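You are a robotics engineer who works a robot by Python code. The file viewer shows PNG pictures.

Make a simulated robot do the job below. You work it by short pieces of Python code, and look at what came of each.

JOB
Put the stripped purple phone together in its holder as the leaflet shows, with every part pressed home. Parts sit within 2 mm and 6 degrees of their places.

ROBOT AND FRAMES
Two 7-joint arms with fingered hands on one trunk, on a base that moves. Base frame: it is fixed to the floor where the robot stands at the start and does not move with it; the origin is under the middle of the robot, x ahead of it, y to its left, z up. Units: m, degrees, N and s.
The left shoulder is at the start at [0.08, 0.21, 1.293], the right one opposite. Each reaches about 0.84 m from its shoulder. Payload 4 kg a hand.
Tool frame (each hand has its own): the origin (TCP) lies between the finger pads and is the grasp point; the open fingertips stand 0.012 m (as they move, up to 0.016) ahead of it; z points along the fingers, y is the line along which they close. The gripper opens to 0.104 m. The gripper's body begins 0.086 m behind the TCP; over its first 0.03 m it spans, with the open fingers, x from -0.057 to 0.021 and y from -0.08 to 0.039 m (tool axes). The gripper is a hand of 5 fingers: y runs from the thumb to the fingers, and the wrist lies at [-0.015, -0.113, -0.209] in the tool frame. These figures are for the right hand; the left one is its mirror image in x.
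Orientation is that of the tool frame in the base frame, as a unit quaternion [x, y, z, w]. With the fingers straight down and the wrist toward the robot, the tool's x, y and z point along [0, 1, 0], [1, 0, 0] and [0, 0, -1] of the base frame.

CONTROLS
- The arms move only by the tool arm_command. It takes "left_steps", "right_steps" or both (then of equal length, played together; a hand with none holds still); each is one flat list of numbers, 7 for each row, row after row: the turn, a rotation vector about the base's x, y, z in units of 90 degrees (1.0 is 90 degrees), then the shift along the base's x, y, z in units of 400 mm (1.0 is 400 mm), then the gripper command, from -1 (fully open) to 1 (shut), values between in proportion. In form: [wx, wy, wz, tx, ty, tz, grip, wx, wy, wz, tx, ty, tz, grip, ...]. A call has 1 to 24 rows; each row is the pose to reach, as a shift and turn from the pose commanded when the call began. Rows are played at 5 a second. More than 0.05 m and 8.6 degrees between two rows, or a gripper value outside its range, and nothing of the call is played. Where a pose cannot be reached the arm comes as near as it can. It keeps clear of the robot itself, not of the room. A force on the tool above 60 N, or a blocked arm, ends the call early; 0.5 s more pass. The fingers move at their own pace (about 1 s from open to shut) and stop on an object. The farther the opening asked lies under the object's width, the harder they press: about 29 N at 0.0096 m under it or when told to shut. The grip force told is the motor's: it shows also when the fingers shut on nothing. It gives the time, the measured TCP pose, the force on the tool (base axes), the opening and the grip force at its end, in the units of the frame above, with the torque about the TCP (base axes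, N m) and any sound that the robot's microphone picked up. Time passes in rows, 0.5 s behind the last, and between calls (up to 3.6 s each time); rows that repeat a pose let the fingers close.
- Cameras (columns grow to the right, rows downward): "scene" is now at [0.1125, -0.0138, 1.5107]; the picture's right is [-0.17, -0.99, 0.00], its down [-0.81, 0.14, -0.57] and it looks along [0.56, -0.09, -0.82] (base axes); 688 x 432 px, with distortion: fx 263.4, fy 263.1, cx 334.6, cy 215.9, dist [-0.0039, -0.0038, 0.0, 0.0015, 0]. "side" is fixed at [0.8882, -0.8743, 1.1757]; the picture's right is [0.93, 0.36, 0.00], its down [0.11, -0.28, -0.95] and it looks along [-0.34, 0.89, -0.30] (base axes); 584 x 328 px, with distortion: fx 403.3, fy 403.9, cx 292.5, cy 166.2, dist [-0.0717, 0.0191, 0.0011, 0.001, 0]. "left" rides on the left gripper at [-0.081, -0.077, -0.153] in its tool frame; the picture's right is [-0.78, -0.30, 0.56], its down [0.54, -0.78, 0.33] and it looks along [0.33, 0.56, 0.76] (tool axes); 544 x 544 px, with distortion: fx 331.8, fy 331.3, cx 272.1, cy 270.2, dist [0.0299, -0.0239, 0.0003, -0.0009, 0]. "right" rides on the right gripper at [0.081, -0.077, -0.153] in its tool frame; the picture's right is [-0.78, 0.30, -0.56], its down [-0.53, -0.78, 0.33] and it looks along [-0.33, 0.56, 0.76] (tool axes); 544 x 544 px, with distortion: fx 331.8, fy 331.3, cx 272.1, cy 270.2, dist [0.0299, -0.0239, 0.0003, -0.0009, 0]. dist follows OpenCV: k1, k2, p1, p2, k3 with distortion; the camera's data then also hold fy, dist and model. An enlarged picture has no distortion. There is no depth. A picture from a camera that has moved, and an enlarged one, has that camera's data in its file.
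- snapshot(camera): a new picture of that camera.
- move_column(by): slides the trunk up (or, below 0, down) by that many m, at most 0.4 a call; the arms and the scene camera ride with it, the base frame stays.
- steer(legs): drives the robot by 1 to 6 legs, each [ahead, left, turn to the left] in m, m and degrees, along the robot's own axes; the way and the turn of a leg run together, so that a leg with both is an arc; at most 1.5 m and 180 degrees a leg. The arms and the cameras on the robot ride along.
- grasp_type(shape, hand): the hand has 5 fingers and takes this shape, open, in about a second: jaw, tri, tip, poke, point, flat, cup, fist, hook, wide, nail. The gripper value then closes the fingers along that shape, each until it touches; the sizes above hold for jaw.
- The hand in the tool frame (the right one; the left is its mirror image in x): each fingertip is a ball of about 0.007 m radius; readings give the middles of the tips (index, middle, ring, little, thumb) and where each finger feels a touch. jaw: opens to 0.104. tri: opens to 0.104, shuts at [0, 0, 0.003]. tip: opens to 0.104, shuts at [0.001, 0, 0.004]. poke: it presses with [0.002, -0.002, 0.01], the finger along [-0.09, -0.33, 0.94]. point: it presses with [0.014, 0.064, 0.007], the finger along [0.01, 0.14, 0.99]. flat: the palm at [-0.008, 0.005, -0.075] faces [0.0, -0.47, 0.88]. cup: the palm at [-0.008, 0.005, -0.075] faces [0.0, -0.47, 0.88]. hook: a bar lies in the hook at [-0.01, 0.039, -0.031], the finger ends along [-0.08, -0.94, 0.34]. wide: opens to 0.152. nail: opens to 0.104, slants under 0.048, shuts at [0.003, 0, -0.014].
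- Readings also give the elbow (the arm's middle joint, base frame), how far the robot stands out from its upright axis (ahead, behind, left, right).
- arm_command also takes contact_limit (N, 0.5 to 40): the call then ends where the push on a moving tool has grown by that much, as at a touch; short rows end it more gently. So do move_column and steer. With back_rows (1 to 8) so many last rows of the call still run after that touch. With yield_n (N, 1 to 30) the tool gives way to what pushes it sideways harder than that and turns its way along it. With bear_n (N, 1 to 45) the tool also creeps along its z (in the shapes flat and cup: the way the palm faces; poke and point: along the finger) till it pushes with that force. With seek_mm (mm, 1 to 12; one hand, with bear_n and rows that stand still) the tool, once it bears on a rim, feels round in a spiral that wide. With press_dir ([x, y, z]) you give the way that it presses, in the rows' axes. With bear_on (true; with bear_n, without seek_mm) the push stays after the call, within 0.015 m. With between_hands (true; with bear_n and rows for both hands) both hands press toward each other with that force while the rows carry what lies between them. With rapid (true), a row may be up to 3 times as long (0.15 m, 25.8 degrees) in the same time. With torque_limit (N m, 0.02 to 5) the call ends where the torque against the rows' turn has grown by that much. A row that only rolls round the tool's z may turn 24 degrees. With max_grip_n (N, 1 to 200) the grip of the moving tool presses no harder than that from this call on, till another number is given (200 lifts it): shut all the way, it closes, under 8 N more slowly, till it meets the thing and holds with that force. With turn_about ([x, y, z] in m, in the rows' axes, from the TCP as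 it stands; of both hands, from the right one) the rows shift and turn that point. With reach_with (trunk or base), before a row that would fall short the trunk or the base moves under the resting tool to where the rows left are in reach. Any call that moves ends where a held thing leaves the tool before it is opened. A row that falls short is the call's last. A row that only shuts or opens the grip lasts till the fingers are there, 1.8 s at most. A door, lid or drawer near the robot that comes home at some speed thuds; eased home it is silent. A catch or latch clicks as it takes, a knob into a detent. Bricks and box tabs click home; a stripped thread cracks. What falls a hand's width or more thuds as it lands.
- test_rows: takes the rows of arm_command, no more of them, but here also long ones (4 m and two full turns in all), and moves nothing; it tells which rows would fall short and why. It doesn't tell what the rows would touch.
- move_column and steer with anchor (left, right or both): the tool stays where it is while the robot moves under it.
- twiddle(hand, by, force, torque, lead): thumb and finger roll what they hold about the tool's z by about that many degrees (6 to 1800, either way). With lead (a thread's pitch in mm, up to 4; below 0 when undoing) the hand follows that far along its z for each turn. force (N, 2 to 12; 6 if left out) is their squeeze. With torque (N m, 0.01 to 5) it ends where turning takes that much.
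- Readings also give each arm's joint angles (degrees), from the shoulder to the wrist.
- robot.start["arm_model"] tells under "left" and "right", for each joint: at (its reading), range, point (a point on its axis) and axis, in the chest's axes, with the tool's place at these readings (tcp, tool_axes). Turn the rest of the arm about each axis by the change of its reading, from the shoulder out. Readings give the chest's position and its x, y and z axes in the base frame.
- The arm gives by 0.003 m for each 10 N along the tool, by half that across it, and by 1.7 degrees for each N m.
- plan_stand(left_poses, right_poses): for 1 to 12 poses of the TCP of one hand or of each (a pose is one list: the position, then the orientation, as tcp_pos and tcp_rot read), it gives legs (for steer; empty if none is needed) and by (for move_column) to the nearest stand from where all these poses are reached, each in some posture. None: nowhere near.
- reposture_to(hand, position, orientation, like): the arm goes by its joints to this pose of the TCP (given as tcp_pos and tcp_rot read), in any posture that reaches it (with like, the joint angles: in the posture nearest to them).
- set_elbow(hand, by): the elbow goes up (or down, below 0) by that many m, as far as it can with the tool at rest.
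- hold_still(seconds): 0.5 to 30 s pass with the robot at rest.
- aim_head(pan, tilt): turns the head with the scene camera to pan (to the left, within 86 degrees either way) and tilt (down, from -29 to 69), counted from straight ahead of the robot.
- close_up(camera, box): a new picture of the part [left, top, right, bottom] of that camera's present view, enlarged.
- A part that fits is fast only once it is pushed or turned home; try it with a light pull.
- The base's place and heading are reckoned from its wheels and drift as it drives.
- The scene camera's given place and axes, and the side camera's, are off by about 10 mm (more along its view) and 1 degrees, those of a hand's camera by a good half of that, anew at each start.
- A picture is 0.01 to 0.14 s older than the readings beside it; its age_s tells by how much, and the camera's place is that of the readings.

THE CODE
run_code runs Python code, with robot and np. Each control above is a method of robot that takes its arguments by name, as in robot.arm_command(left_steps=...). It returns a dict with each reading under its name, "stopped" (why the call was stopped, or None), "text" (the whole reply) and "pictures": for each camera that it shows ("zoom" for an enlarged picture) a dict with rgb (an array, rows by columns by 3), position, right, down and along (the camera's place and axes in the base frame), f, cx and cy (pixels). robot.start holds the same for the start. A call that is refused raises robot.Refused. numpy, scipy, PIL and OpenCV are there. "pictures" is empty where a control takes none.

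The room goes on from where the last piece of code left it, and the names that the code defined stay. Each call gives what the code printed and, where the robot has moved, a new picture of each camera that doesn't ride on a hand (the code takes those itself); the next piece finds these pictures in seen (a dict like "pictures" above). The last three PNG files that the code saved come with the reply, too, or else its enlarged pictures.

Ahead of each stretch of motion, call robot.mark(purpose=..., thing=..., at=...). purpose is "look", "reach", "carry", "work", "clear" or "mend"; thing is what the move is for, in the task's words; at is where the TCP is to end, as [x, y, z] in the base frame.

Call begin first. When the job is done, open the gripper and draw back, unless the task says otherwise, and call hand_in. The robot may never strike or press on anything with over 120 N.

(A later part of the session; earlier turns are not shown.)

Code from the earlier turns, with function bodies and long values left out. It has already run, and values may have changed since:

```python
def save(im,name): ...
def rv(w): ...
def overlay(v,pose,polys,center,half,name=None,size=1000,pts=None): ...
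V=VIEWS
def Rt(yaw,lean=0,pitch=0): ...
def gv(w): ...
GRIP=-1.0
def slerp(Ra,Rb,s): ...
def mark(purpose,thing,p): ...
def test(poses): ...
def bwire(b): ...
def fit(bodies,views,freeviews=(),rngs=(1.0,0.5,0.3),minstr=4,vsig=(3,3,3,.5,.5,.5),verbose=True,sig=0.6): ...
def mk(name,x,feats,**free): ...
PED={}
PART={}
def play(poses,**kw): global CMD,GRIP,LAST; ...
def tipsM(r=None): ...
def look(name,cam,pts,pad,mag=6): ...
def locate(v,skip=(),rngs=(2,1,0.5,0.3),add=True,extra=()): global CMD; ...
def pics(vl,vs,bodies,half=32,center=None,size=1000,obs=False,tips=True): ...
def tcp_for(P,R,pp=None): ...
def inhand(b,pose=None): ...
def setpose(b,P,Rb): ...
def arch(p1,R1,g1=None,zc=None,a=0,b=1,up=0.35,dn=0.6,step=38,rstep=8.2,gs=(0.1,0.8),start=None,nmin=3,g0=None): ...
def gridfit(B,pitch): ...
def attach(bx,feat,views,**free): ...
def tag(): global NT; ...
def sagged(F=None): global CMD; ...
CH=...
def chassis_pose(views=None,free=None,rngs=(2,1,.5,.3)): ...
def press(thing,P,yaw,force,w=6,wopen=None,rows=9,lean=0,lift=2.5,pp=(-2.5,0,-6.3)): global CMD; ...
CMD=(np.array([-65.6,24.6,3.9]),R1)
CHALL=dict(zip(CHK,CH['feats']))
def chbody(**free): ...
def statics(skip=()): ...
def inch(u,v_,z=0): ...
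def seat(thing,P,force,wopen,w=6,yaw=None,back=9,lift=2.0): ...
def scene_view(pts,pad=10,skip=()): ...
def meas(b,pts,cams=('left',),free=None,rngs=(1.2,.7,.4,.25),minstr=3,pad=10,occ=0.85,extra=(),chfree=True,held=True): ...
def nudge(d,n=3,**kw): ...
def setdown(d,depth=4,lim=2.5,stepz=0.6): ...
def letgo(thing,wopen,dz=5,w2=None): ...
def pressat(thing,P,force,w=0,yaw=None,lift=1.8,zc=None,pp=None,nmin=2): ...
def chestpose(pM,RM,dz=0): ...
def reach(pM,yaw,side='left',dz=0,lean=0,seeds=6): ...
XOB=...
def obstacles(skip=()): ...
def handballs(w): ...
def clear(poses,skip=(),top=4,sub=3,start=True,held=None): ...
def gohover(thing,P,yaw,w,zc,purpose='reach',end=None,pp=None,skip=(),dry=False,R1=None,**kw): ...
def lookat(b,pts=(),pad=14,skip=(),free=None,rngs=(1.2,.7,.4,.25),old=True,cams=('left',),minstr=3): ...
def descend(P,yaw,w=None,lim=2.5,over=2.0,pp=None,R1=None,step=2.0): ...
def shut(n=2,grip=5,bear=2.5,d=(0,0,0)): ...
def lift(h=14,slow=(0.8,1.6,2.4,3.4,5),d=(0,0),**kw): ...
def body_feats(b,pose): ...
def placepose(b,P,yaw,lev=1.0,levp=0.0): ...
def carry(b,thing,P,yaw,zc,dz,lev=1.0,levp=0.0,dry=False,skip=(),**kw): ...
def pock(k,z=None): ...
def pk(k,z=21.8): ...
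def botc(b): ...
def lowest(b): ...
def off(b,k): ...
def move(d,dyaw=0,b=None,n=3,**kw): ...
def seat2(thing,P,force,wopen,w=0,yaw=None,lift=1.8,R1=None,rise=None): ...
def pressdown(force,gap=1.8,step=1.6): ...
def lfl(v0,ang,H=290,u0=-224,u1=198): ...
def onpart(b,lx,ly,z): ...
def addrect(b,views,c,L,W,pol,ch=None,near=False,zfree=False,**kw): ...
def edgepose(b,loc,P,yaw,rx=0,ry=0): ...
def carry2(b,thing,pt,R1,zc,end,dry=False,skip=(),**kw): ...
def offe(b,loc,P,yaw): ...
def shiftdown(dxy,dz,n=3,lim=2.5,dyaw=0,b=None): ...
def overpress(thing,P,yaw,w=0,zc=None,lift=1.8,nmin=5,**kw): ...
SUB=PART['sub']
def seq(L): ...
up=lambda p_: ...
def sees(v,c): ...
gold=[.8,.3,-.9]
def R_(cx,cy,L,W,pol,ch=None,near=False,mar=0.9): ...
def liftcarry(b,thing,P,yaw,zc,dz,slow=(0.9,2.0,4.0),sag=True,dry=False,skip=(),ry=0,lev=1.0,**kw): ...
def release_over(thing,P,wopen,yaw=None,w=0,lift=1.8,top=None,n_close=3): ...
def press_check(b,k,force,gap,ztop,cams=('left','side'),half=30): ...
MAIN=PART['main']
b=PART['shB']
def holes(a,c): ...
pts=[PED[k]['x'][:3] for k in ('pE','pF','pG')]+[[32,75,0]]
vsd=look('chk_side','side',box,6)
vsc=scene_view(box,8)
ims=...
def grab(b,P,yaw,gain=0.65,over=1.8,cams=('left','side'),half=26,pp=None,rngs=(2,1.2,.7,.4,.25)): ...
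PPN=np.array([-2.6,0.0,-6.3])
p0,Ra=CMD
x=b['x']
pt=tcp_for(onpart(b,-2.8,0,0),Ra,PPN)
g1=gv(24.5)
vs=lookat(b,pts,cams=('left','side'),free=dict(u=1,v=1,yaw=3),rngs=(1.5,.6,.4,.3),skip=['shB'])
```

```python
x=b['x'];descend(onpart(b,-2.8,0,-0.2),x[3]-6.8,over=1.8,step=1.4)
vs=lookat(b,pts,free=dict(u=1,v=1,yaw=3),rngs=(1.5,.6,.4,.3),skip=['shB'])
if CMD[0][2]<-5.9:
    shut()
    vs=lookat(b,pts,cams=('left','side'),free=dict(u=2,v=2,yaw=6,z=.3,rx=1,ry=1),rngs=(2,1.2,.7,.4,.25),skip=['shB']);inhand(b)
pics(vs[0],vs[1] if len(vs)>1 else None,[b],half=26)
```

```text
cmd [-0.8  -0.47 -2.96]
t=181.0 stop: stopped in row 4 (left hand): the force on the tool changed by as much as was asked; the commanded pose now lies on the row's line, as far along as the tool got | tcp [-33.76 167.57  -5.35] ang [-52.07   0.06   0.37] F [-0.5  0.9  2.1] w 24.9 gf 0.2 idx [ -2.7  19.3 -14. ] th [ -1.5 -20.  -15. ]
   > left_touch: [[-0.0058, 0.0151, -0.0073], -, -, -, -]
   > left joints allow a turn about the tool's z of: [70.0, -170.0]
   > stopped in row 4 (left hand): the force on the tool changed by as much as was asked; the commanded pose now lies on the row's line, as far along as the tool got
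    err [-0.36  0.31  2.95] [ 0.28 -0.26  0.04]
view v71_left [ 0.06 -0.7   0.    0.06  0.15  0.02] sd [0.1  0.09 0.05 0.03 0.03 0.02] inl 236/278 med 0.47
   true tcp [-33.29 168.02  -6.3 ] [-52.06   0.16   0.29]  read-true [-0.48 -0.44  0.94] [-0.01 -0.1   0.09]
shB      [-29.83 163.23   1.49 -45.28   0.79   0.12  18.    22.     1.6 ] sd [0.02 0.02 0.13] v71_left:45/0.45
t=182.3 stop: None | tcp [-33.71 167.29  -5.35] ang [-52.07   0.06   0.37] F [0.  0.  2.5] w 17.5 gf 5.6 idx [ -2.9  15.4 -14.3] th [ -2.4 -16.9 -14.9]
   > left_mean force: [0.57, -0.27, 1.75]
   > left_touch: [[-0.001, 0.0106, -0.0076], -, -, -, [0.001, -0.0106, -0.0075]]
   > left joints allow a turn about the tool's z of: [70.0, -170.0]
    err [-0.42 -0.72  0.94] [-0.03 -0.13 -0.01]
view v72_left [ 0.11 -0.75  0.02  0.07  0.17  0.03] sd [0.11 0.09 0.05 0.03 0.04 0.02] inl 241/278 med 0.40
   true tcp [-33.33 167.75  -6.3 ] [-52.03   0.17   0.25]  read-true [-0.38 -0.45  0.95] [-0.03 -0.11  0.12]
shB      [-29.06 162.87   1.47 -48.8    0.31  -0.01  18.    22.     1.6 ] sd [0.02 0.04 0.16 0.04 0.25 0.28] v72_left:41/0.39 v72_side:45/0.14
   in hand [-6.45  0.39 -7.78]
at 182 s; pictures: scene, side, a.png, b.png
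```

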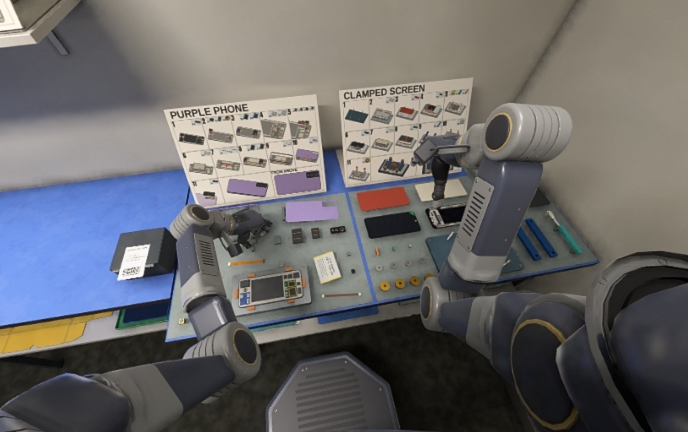

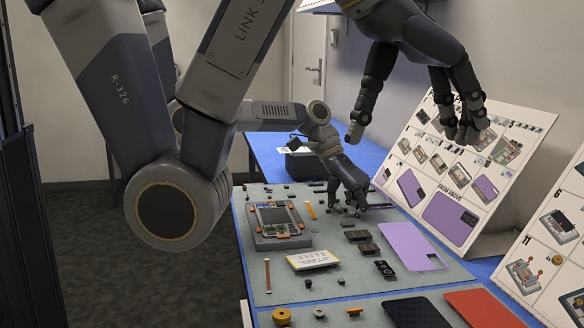

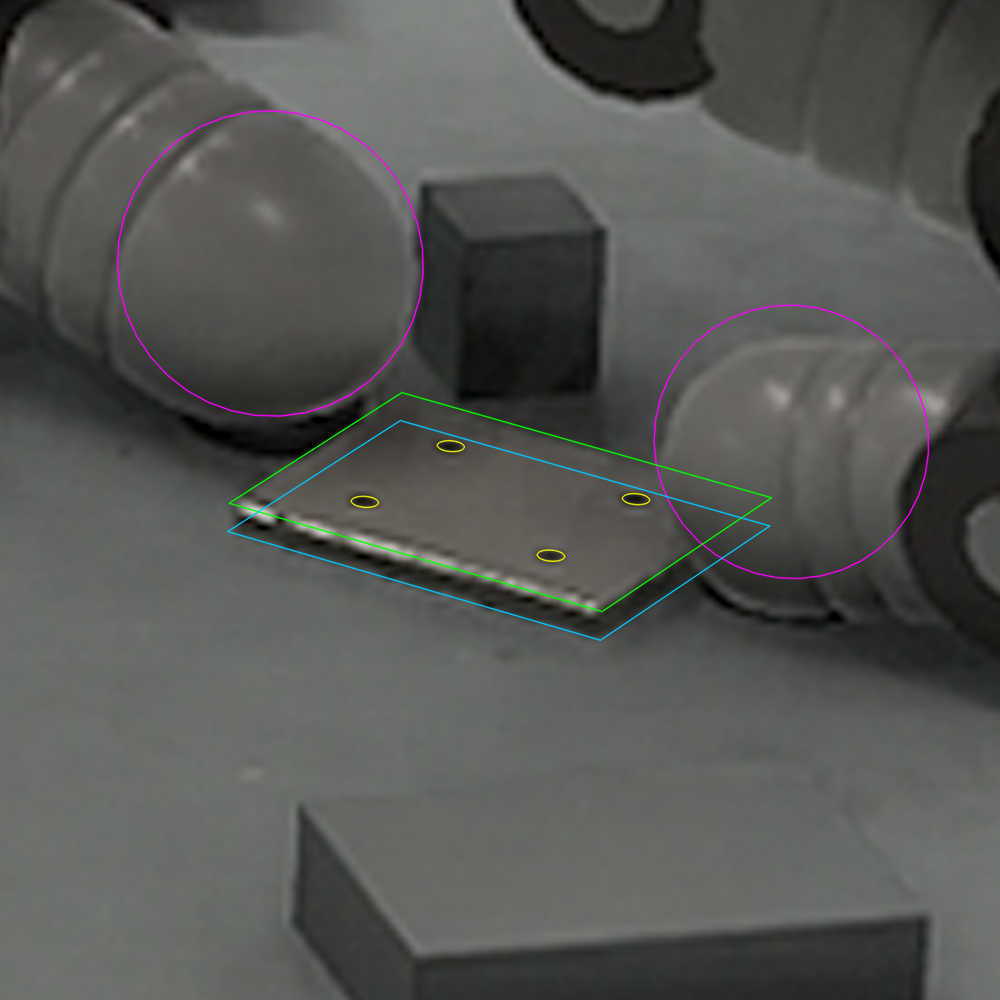

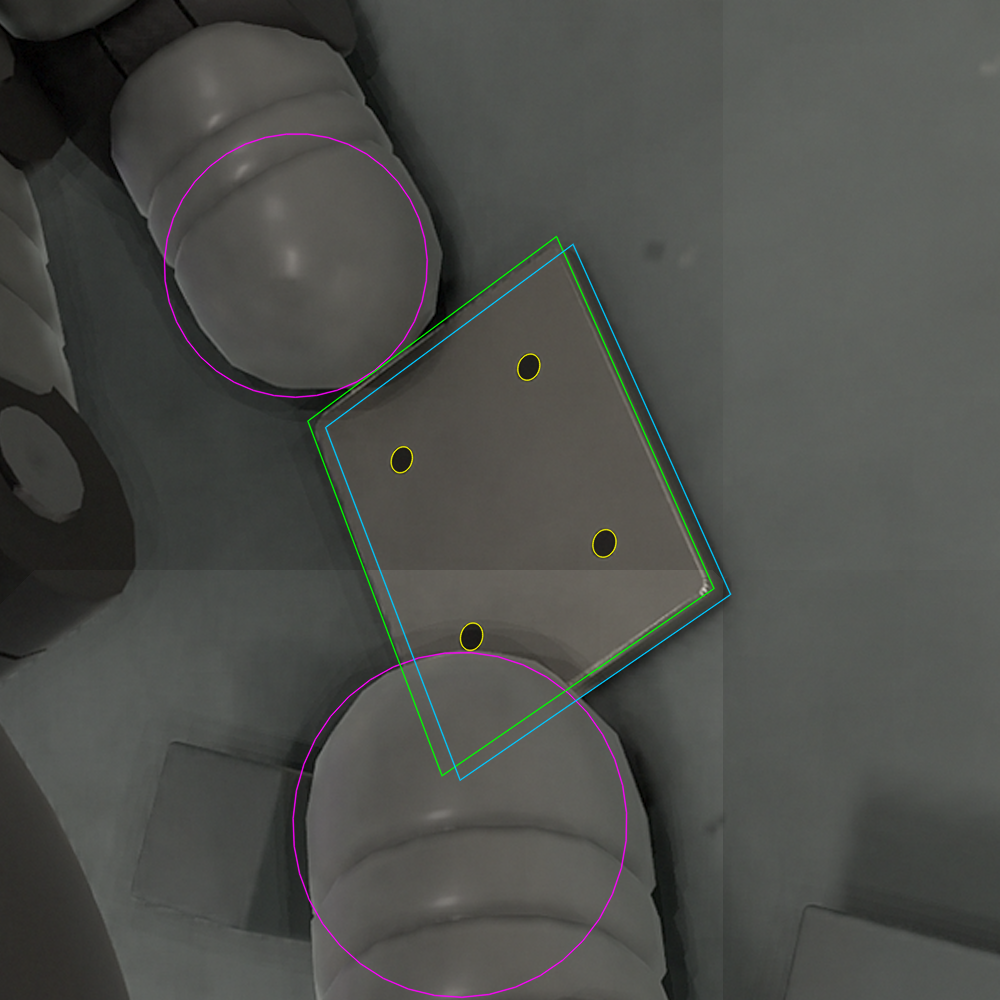

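```python
for bb in (MAIN,SUB):
    bb['x'][3:6]=[CH['x'][3],0,0];bb['free']=dict(u=.5,v=.5,z=.7);fit([bb],[V['chk_side'],V['v68_scene']],rngs=(.5,.3),minstr=3)
ZB=22.7
def chrect(cx,cy,z,L,W,pol,ch=None,near=False): return ('rect',dict(c=np.array([cx,cy,z-21.8]),L=L,W=W,pol=pol,ch=ch,near=near,mar=0.9,step=0.9))
for nm_,cx,cy,W_ in (('cMn',39.5,-9,8),('cMw',39.5,-24,11),('cSn',-57,-9,8),('cSw',-57,-24,11)):
    CHALL[nm_]=chrect(cx,cy,ZB,5,W_,1);CHALL[nm_+'i']=chrect(cx,cy,ZB,2.54,W_-2.06,-1,near=True)
CHALL['fS']=chrect(55,1,ZB,18,14,1,gold);CHALL['fSi']=chrect(55,1,ZB,15.5,11.55,-1,gold,True)
print(list(CHALL))
b['gone']=True;b['wgrip']=17.5
TB=lambda z:list(inch(55,-20,z))+[CH['x'][3],0,0,18,22,0]
liftcarry(b,'big shield',TB(24.3)[:3],CH['x'][3],36,4.5,nmin=11,a=0.12,dn=0.75,lev=0)
pts=[inch(u_,v_,22) for u_ in(25,92) for v_ in(-48,36)]
vs=meas(b,pts,cams=('left','side'),free=dict(u=1,v=1,z=.5,yaw=3,rx=2,ry=4),rngs=(1.5,1,.6,.4,.25));d,dy=off(b,TB(22.7));pics(vs[0],vs[1],[b,mk('t',TB(22.7),[])],half=28)
```

```text
main     [ 51.44 -11.08  22.85  -0.07   0.     0.    30.    44.     1.8 ] sd [0.03 0.02 0.03] chk_side:221/0.15 v68_scene:227/0.18
sub      [-64.59 -16.48  22.38  -0.07   0.     0.    23.91  30.76   1.38] sd [0.03 0.03 0.04] chk_side:166/0.37 v68_scene:205/0.34
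['speaker', 'motor', 'sub', 'battery', 'cam3', 'cam2', 'cam1', 'main', 'front', 'ear', 'rim', 'cMn', 'cMni', 'cMw', 'cMwi', 'cSn', 'cSni', 'cSw', 'cSwi', 'fS', 'fSi']
  to [ 48.88 -20.05  21.02] [-3.3  0.   0. ]
  clear: mainP 4.6(part@10.0), chassis 5.4(part@10.0), earP 5.4(part@10.0), s4 5.4(thumb@10.0), pE 6.6(part@0.0), plate 9.3(part@10.0)  n=11
t=185.6 stop: None | tcp [ 49.01 -20.24  20.67] ang [-3.51 -0.36 -0.3 ] F [-0.1  0.3  0.6] w 16.8 gf 5.4 idx [ -2.8  15.7 -12.7] th [ -2.4 -16.9 -14.9]
   > left_touch: [[0.0007, 0.0111, -0.0077], -, -, -, [0.0012, -0.0106, -0.0076]]
   > left joints allow a turn about the tool's z of: [80.0, -180.0]
    err [ 0.13 -0.19 -0.35] [-0.32 -0.34 -0.21]
view v73_left [1.18 0.51 0.21 0.1  0.19 0.04] sd [0.14 0.07 0.11 0.02 0.05 0.02] inl 366/502 med 0.33
   true tcp [ 49.55 -19.92  20.85] [-3.47 -0.16 -0.32]  read-true [-0.54 -0.32 -0.18] [-0.04 -0.2   0.02]
   chassis [ 0.34  0.02 21.8  -0.08]
shB      [ 56.17 -20.36  28.68  -0.96  -1.     0.65  18.    22.     1.6 ] sd [0.03 0.03 0.05 0.16 0.23 0.27] v73_left:45/0.41 v73_side:48/0.12
   in hand [-6.66 -0.06 -7.81]
   need [-0.84  0.33] dyaw 0.87 bottom z [27.37 26.99 27.17 26.79]
at 186 s; pictures: scene, side, a.png, b.png
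```

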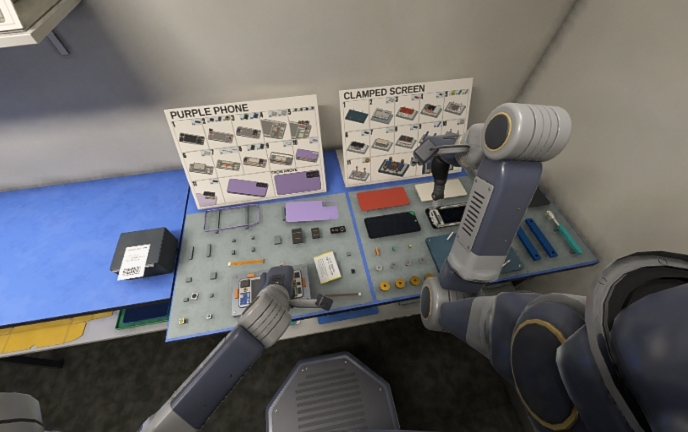

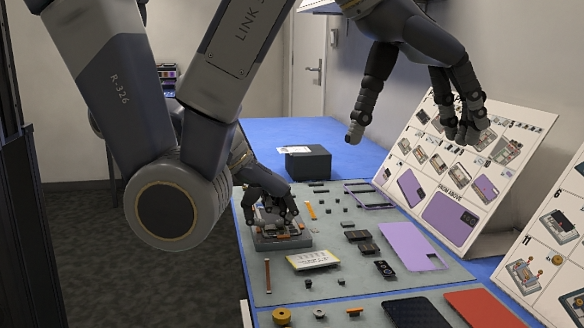

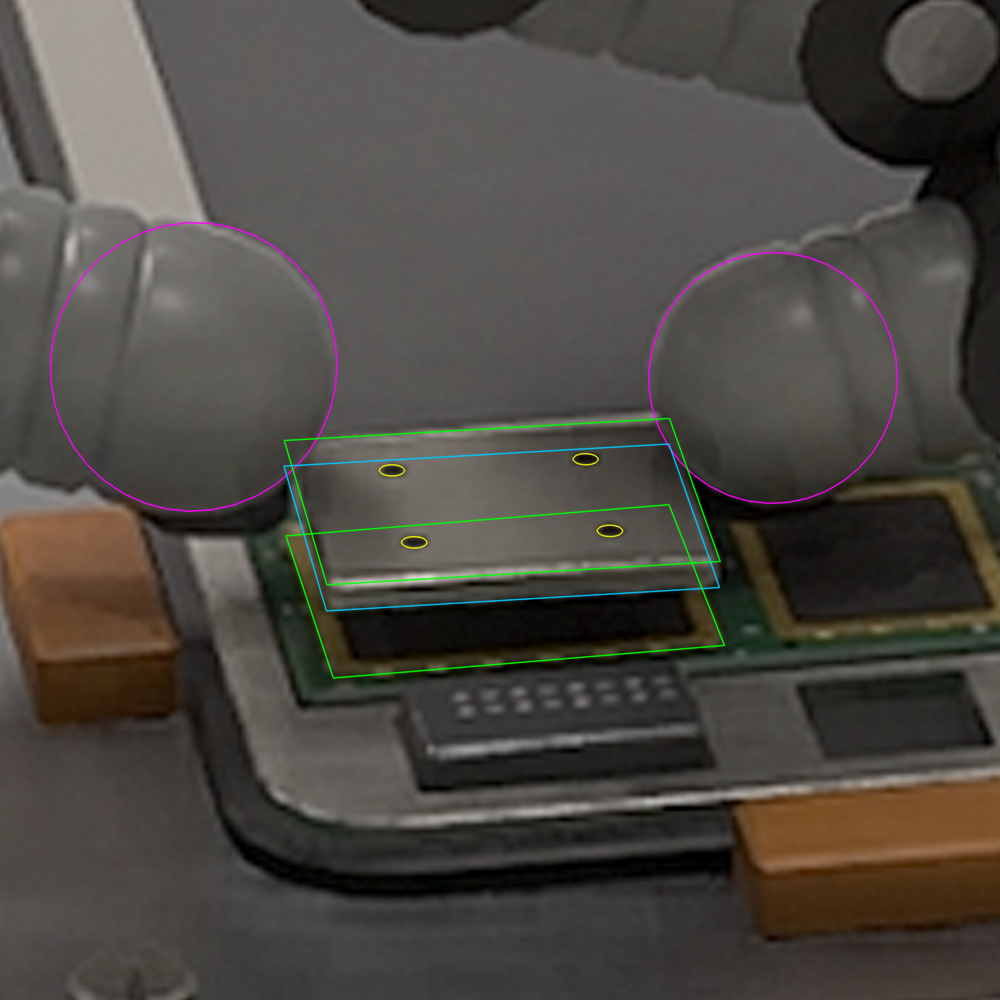

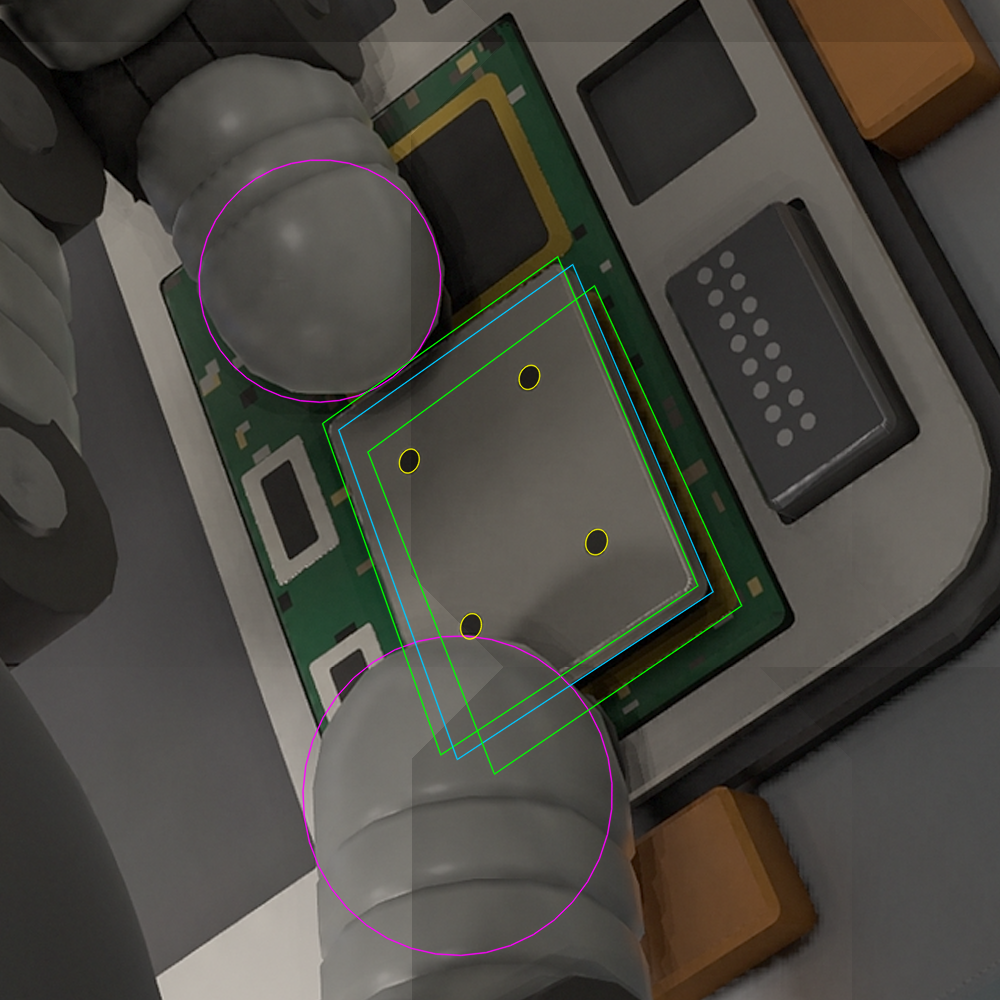

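```python
def place(dxy,dyaw,b,free,depth,lim=2.5,stepz=0.6):
    """correct sideways while dropping the free part of the way, then creep to a touch"""
    p0,Ra=CMD;c=np.array(b['x'][:3]);Q=rv([0,0,dyaw]);p1=c+Q@(p0-c)+np.r_[dxy[:2],0];R1=Q@Ra;print('  cmd',np.round(dxy[:2],2),round(dyaw,2))
    ps_=[((p0+p1)/2-[0,0,free*.35],slerp(Ra,R1,.5),GRIP),(p1-[0,0,free*.75],R1,GRIP),(p1-[0,0,free],R1,GRIP)]+[(p1-[0,0,free+stepz*i],R1,GRIP) for i in range(1,int(depth/stepz)+1)]
    return play(ps_,contact_limit=lim)
place(d*0.8,dy,b,2.0,4.8)
vs=meas(b,pts,cams=('left','side'),free=dict(u=1,v=1,z=.5,yaw=3,rx=2,ry=4),rngs=(1.5,1,.6,.4,.25));d,dy=off(b,TB(22.7));pics(vs[0],vs[1],[b,mk('t',TB(22.7),[])],half=24)
```

```text
cmd [-0.67  0.26] 0.87
t=188.2 stop: stopped in row 10 (left hand): the force on the tool changed by as much as was asked; the commanded pose now lies on the row's line, as far along as the tool got | tcp [ 47.81 -21.12  16.97] ang [-2.59 -0.55  0.07] F [-0.  -0.7 -0.6] w 17.1 gf 5.0 idx [ -2.8  15.7 -12.7] th [ -2.4 -16.9 -14.9]
   > left_touch: [[0.0011, 0.0111, -0.0082], -, -, -, [0.0002, -0.0108, -0.0078]]
   > left joints allow a turn about the tool's z of: [80.0, -180.0]
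   > heard: snap
   > stopped in row 10 (left hand): the force on the tool changed by as much as was asked; the commanded pose now lies on the row's line, as far along as the tool got
    err [-1.05 -1.33  2.91] [ 0.37 -0.47 -0.01]
view v74_left [ 2.34  0.75 -0.66  0.03  0.62 -0.1 ] sd [0.13 0.07 0.11 0.02 0.04 0.02] inl 352/472 med 0.53
   true tcp [ 49.01 -19.69  16.98] [-2.75  0.1   0.02]  read-true [-1.19 -1.44 -0.01] [ 0.16 -0.65  0.04]
   chassis [ 0.46  0.14 21.8   0.26]
shB      [ 55.65 -19.61  24.7   -0.56  -0.3    0.14  18.    22.     1.6 ] sd [0.03 0.03 0.05 0.16 0.23 0.27] v74_left:45/0.44 v74_side:48/0.08
   in hand [-6.62 -0.17 -7.92]
   need [-0.1   0.01] dyaw 0.82 bottom z [23.18 23.06 23.14 23.02]
at 188 s; pictures: scene, side, a.png, b.png
```

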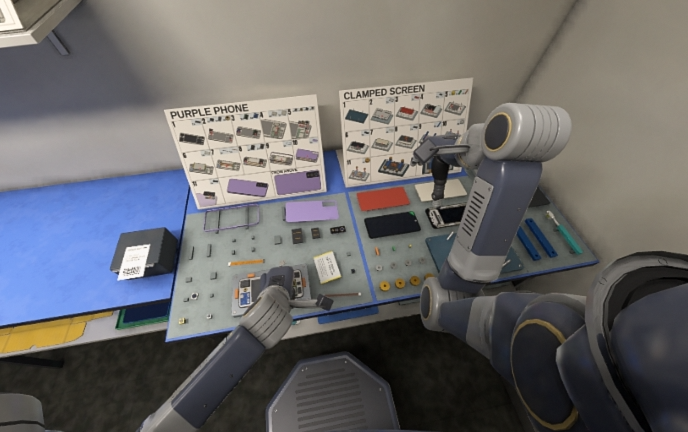

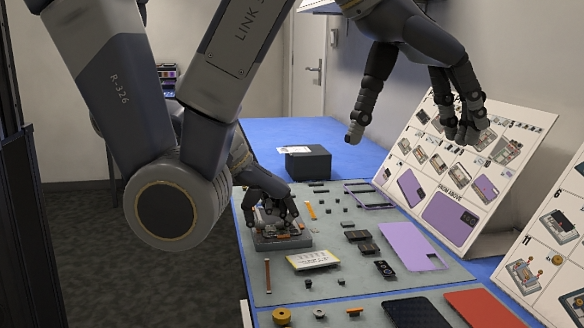

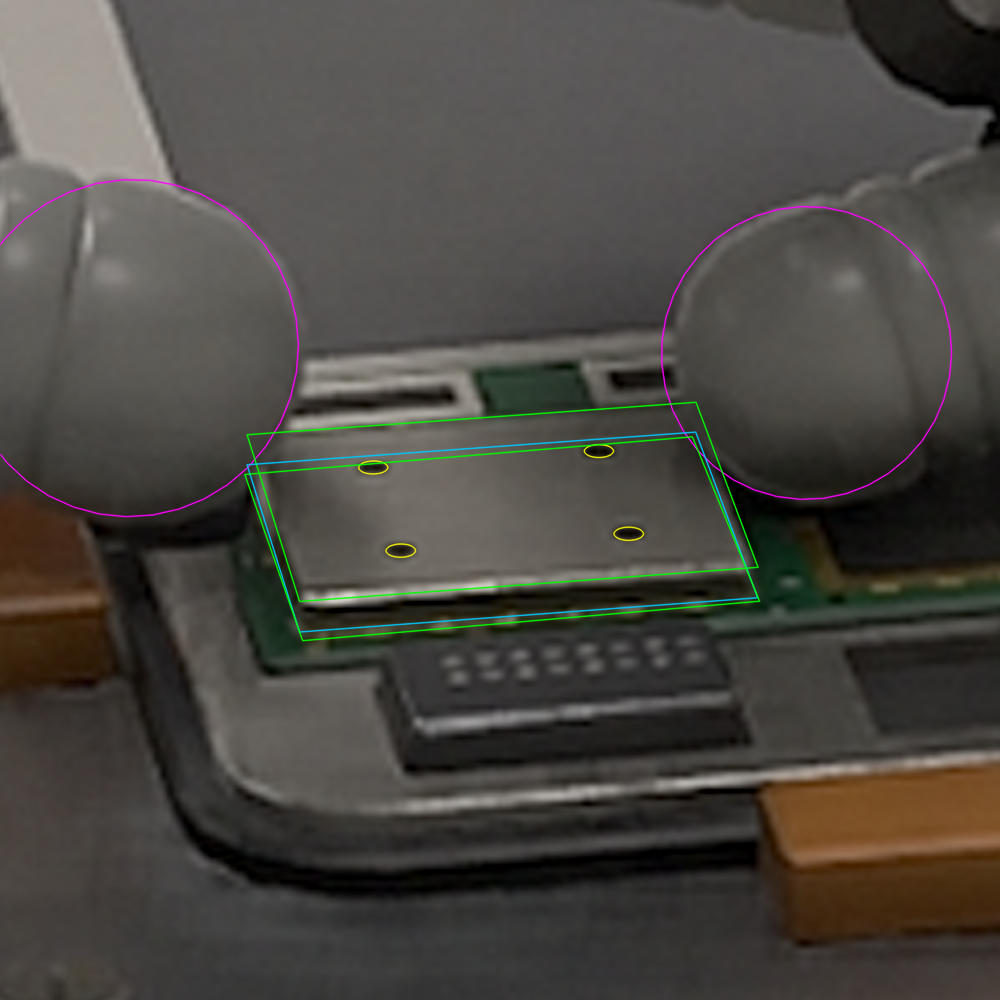

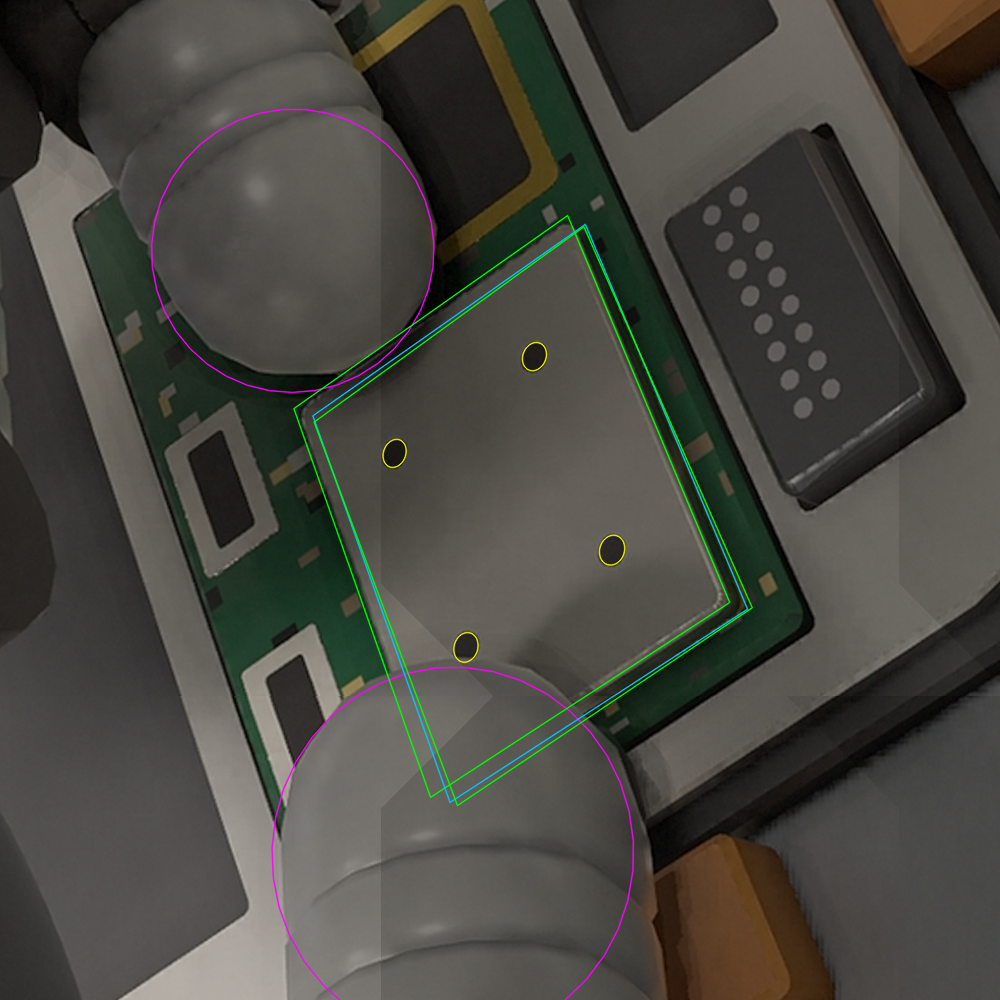

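```python
def gonext(thing,wopen,P,yaw,w,zc,end,prev,skip=(),dry=False,rise=(0.6,2.5),pp=None,R1=None,**kw):
    """let go, rise and flow on to hover at the next part"""
    sagged();p0,Ra=CMD;g1=gv(wopen);pre=[(p0,Ra,g1)]+[(p0+[0,0,z_],Ra,g1) for z_ in rise]
    R1=Rt(yaw) if R1 is None else R1;pp=PPN if pp is None else pp;pt=tcp_for(P,R1,pp);k=dict(a=0.12,b=0.9,up=0.3,dn=0.55,nmin=8,gs=(.2,.7));k.update(kw)
    ps_=arch(pt,R1,gv(w),zc=zc,start=(pre[-1][0],Ra),g0=g1,**k);clear(ps_[1:],skip=skip,start=False,top=5)
    if dry: test((pre+ps_)[-24:]);return ps_
    if len(pre)+len(ps_)>24:
        mark('clear',prev,pre[-1][0]);play(pre);globals()['CMD']=(pre[-1][0],Ra);pre=[]
    mark('reach',thing,tcp_for(end,R1,pp));return play(pre+ps_)
SHB=b;XOB['shBP']=(55.5,-19.8,0,18,22,0,24.6)
b=PART['shS'];x=b['x'];R1=Rt(x[3]-90);clear([(tcp_for(onpart(b,0,0,0),R1,PPN),R1,gv(20.5))],skip=['shS'],start=False)
ps=gonext('small shield',22,onpart(b,0,0,7),x[3]-90,20.5,33,onpart(b,0,0,0),'big shield',dry=True,a=0.05,b=0.85,up=0.2,dn=0.68)
```

```text
clear: plate 6.3(thumb@0.0), cabO 12.4(thumb@0.0), chassis 22.3(thumb@0.0), s2 24.5(idx@0.0)  n=1
  clear: plate 6.3(thumb@14.7), shS 7.6(idx@15.0), shBP 11.4(thumb@0.0), mainP 11.8(idx@0.0), s4 12.5(thumb@0.0)  n=16
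every row is in reach
left fingertips at the last pose, as now bent (base frame): [[0.676, -0.161, 0.815], [0.671, -0.14, 0.859], [0.68, -0.126, 0.866], [0.688, -0.118, 0.871], [0.652, -0.138, 0.817]]
at 188 s; pictures: scene, side
```

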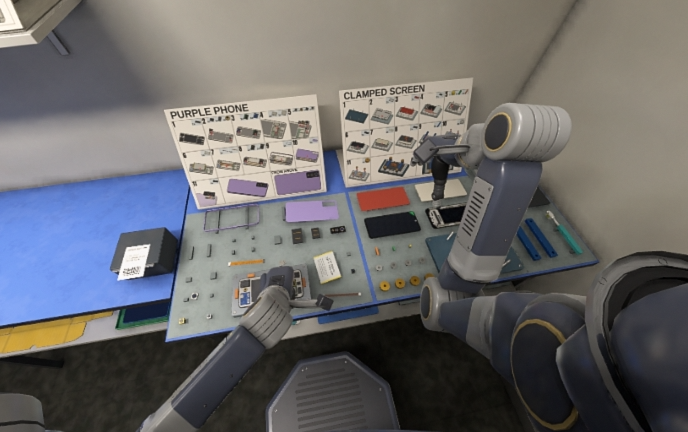

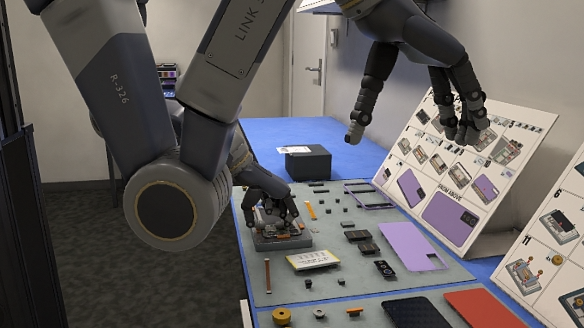

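```python
gonext('small shield',22,onpart(b,0,0,7),x[3]-90,20.5,33,onpart(b,0,0,0),'big shield',a=0.05,b=0.85,up=0.2,dn=0.68)
pts=[inch(u_,v_,22) for u_ in(0,85) for v_ in(-30,50)]
vs=lookat(b,pts,cams=('left','side'),free=dict(u=.5,v=.5,yaw=1),rngs=(.6,.4,.3));inhand(b);pics(vs[0],vs[1],[b],half=36)
def survey(bodies=(),name=None):
    box=[inch(u_,v_,22) for u_ in(-85,85) for v_ in(-42,42)];vsd=look(tag()+'_side','side',box,6);vsc=scene_view(box,8)
    chbody();chassis_pose([vsd,vsc],free=dict(u=.5,v=.5,yaw=.5),rngs=(.8,.5,.3))
    for bb in bodies:
        bb['free']=dict(u=.5,v=.5,z=.7,yaw=1,rx=1,ry=1);fit([bb],[vsd,vsc],rngs=(.8,.5,.3),minstr=3)
        x_=np.array(bb['x']);print('   in chassis',np.round(rv([0,0,-CH['x'][3]])@(x_[:3]-[CH['x'][0],CH['x'][1],0]),2),round(x_[3]-CH['x'][3],2))
    return vsd,vsc
sv=survey([SHB]);overlay(sv[0],sv[0]['pose'],[],[55,-10,23],30,'c.png',1000)
```

```text
clear: plate 6.3(thumb@14.7), shS 7.6(idx@15.0), shBP 11.4(thumb@0.0), mainP 11.9(idx@0.0), s4 12.5(thumb@0.0)  n=16
t=193.0 stop: None | tcp [31.01 78.42  1.23] ang [-78.12  -0.5   -0.18] F [ 0.2 -0.5  0.4] w 20.6 gf 0.1 idx [ -2.1  18.  -13. ] th [ -2.5 -18.8 -14.6]
   > left joints allow a turn about the tool's z of: [110.0, -240.0]
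    err [-0.96  0.3   0.53] [-0.52  0.07  0.27]
view v75_left [0.46 0.27 0.54 0.02 0.12 0.02] sd [0.04 0.05 0.03 0.02 0.02 0.01] inl 731/896 med 0.49
   true tcp [30.93 78.38  1.54] [-78.04  -0.41  -0.27]  read-true [ 0.08  0.04 -0.31] [-0.08 -0.08  0.09]
shS      [32.51 75.57  1.56 11.55  0.    0.   18.   14.    1.6 ] sd [0.02 0.02 0.17] v75_left:47/0.43 v75_side:33/0.13
   in hand [-3.08  0.97 -0.01]
view v77_scene [-0.2  -1.13 -0.15 -0.02  0.07 -0.08] sd [0.54 0.43 0.29 0.04 0.04 0.02] inl 1205/1207 med 0.10
chassis  [  0.41   0.12  21.8    0.27   0.     0.   160.6   72.6    0.  ] sd [0.01 0.01 0.01] v76_side:819/0.13 v77_scene:828/0.10
shB      [ 55.58 -19.64  24.67  -0.5   -0.16  -0.04  18.    22.     1.6 ] sd [0.06 0.04 0.05 0.37 0.39 0.42] v76_side:48/0.08 v77_scene:48/0.23
   in chassis [ 55.08 -20.03  24.67] -0.77
at 193 s; pictures: scene, side, a.png, b.png, c.png
```

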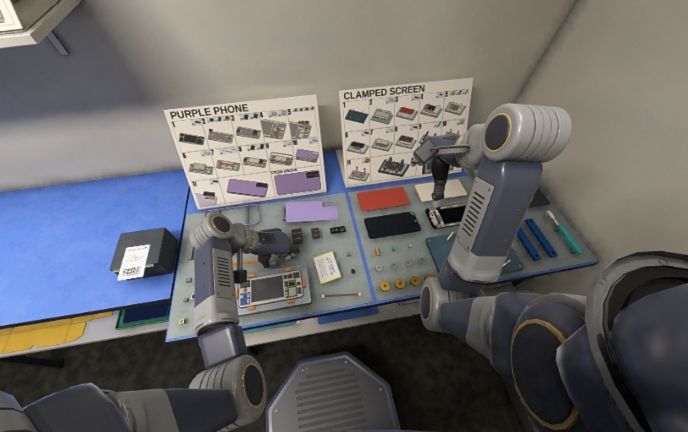

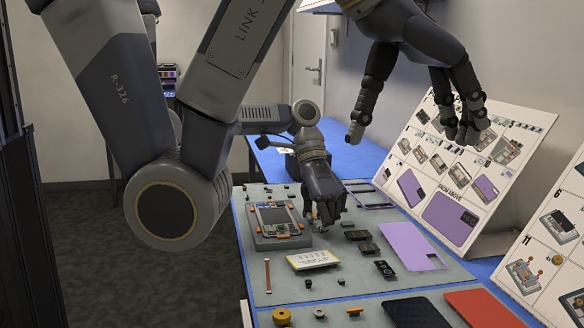

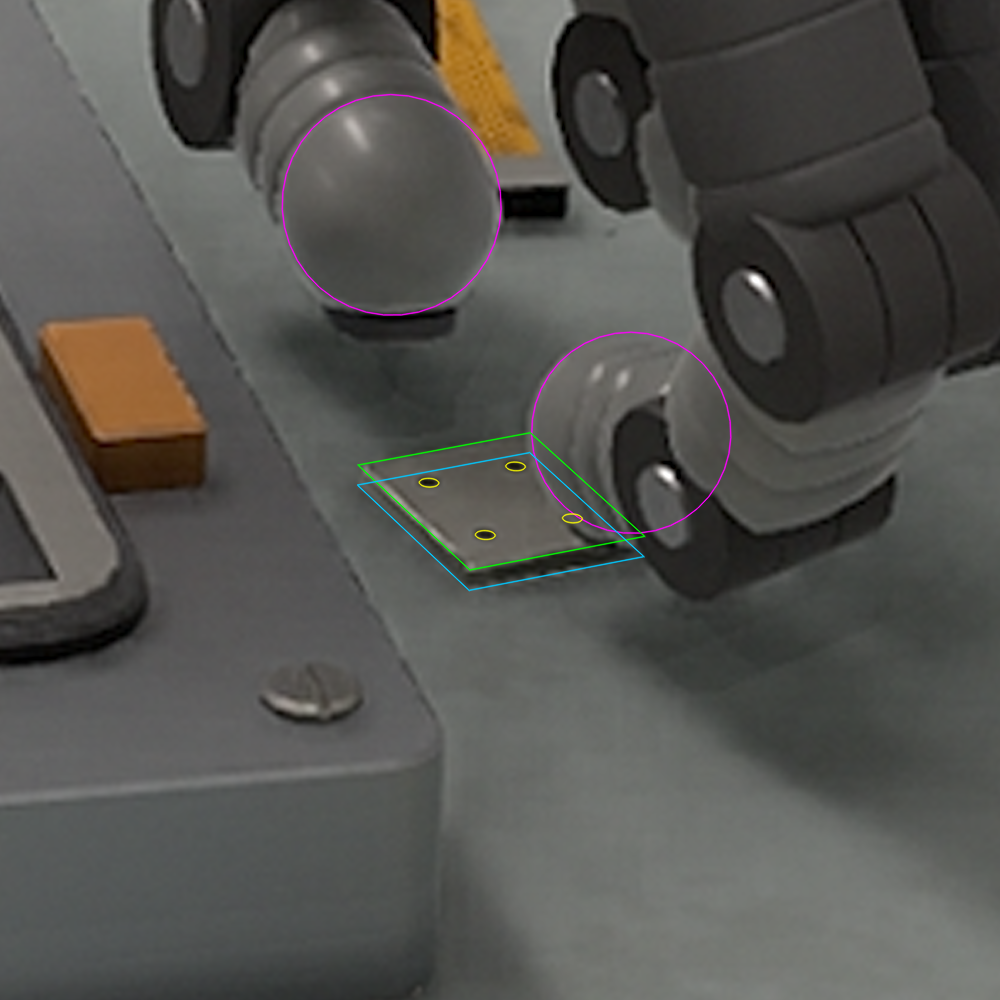

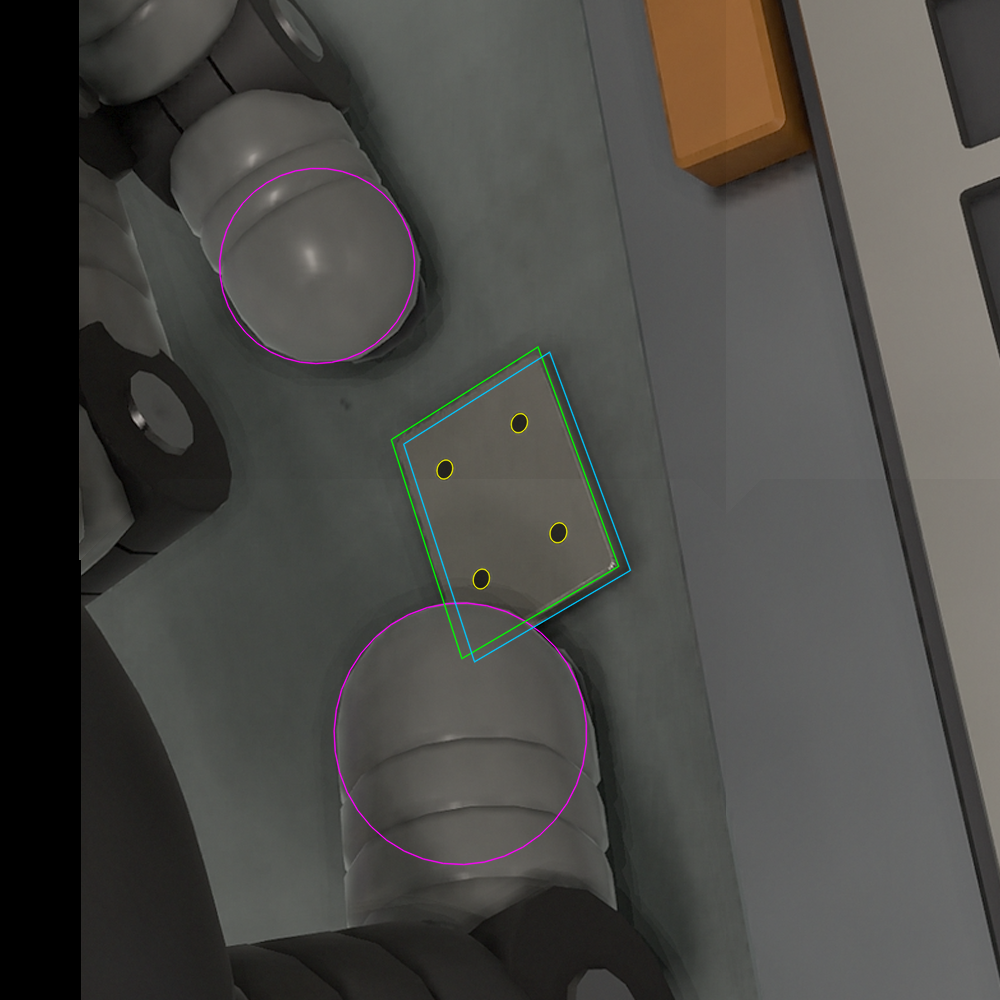

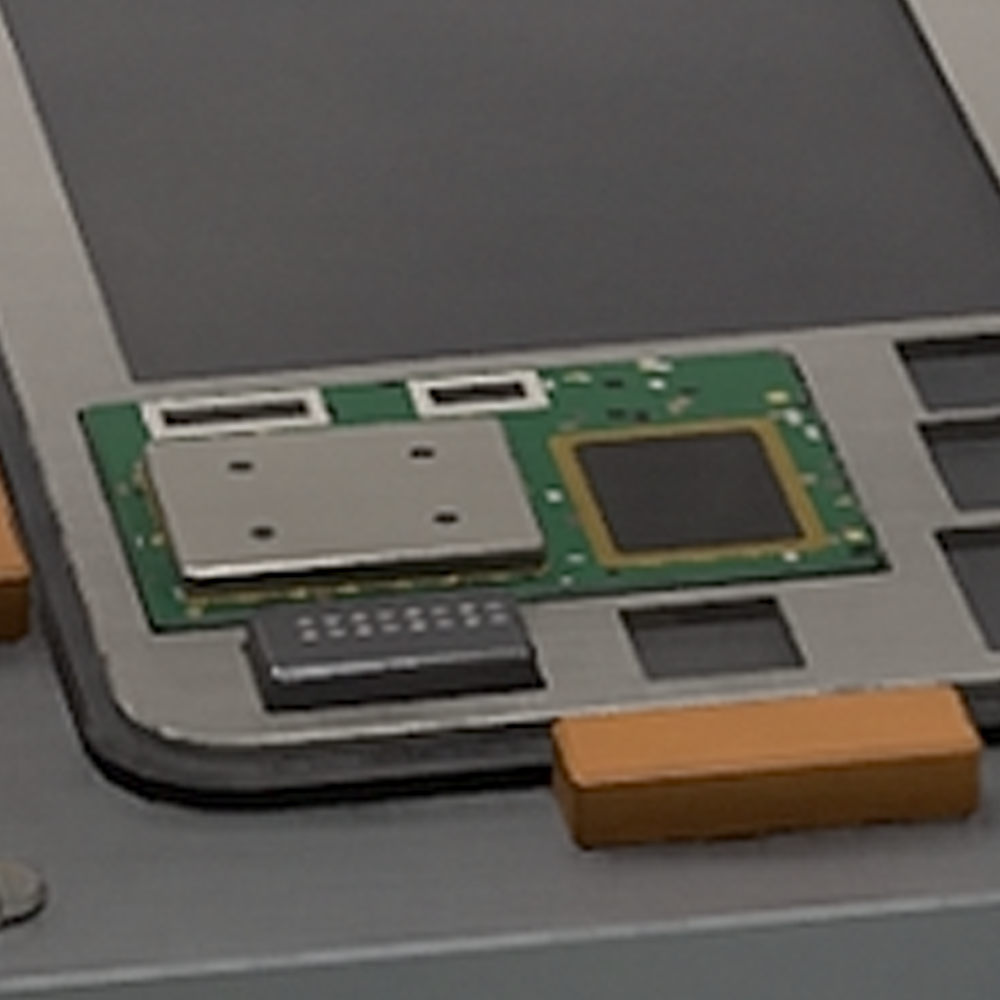

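```python
def grab(b,P,yaw,gain=0.65,over=1.8,cams=('left','side'),half=26,pp=None,rngs=(2,1.2,.7,.4,.25),zmax=0.45,step=2.0):
    pp=PPN if pp is None else pp;d0=tcp_for(P,Rt(yaw),pp)-CMD[0]
    descend(np.array(P)-np.r_[d0[:2]*(1-gain),0],yaw,over=over,pp=pp,step=step)
    t=tipsM();vl=look(tag()+'_left','left',[t[0],t[4],b['x'][:3]]+list(pts),14);locate(vl,skip=[b['name']])
    zn=(CMD[0]+CMD[1]@pp)[2];print('   nails at %.2f'%zn)
    if zn<P[2]+zmax: shut()
    else: print('   NOT SHUT')
    vs=lookat(b,pts,cams=cams,free=dict(u=2,v=2,yaw=6,z=.3,rx=1,ry=1),rngs=rngs,skip=[b['name']]);inhand(b);pics(vs[0],vs[1] if len(vs)>1 else None,[b],half=half);return vs
CHALL['shB']=('dummy',{});CHALL.pop('shB')
x=b['x'];vs=grab(b,onpart(b,0,0,0),x[3]-90)
```

```text
cmd [ 0.69 -0.17 -7.84]
t=194.8 stop: stopped in row 5 (left hand): the force on the tool changed by as much as was asked; the commanded pose now lies on the row's line, as far along as the tool got | tcp [31.1  76.57 -5.78] ang [-78.74   0.03   0.04] F [ 0.1  0.1 -0.2] w 21.9 gf 0.0 idx [ -3.4  18.2 -13.6] th [ -2.5 -18.8 -14.6]
   > left joints allow a turn about the tool's z of: [110.0, -240.0]
   > stopped in row 5 (left hand): the force on the tool changed by as much as was asked; the commanded pose now lies on the row's line, as far along as the tool got
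    err [-0.52 -1.64  2.32] [ 0.04 -0.04 -0.29]
view v78_left [0.59 0.59 0.31 0.07 0.04 0.13] sd [0.03 0.04 0.02 0.02 0.01 0.01] inl 713/878 med 0.47
   true tcp [31.8  78.29 -6.17] [-78.53   0.07  -0.02]  read-true [-0.71 -1.72  0.4 ] [-0.21 -0.04  0.07]
   nails at 0.13
t=196.5 stop: None | tcp [31.43 76.71 -5.88] ang [-78.59   0.14   0.09] F [-0.1 -0.4  3.7] w 13.3 gf 5.4 idx [ -3.2  12.7 -14. ] th [ -3.  -15.  -14.3]
   > left_mean force: [-0.26, 0.81, 3.56]
   > left_touch: [[0.0006, 0.0087, -0.0071], -, -, -, [-0.0001, -0.0101, -0.0084]]
   > left joints allow a turn about the tool's z of: [110.0, -240.0]
    err [-0.37 -1.58  0.3 ] [ 0.09 -0.09 -0.06]
view v79_left [0.49 0.71 0.33 0.02 0.01 0.06] sd [0.03 0.04 0.02 0.02 0.01 0.01] inl 721/877 med 0.46
   true tcp [32.2  78.34 -6.24] [-78.52   0.08   0.04]  read-true [-0.77 -1.64  0.37] [-0.07  0.06  0.05]
shS      [32.1  75.27  1.62 10.59  0.21 -0.23 18.   14.    1.6 ] sd [0.03 0.04 0.23 0.06 0.45 0.4 ] v79_left:32/0.42 v79_side:16/0.09
   in hand [-2.98 -0.7  -7.87]
at 196 s; pictures: scene, side, a.png, b.png
```

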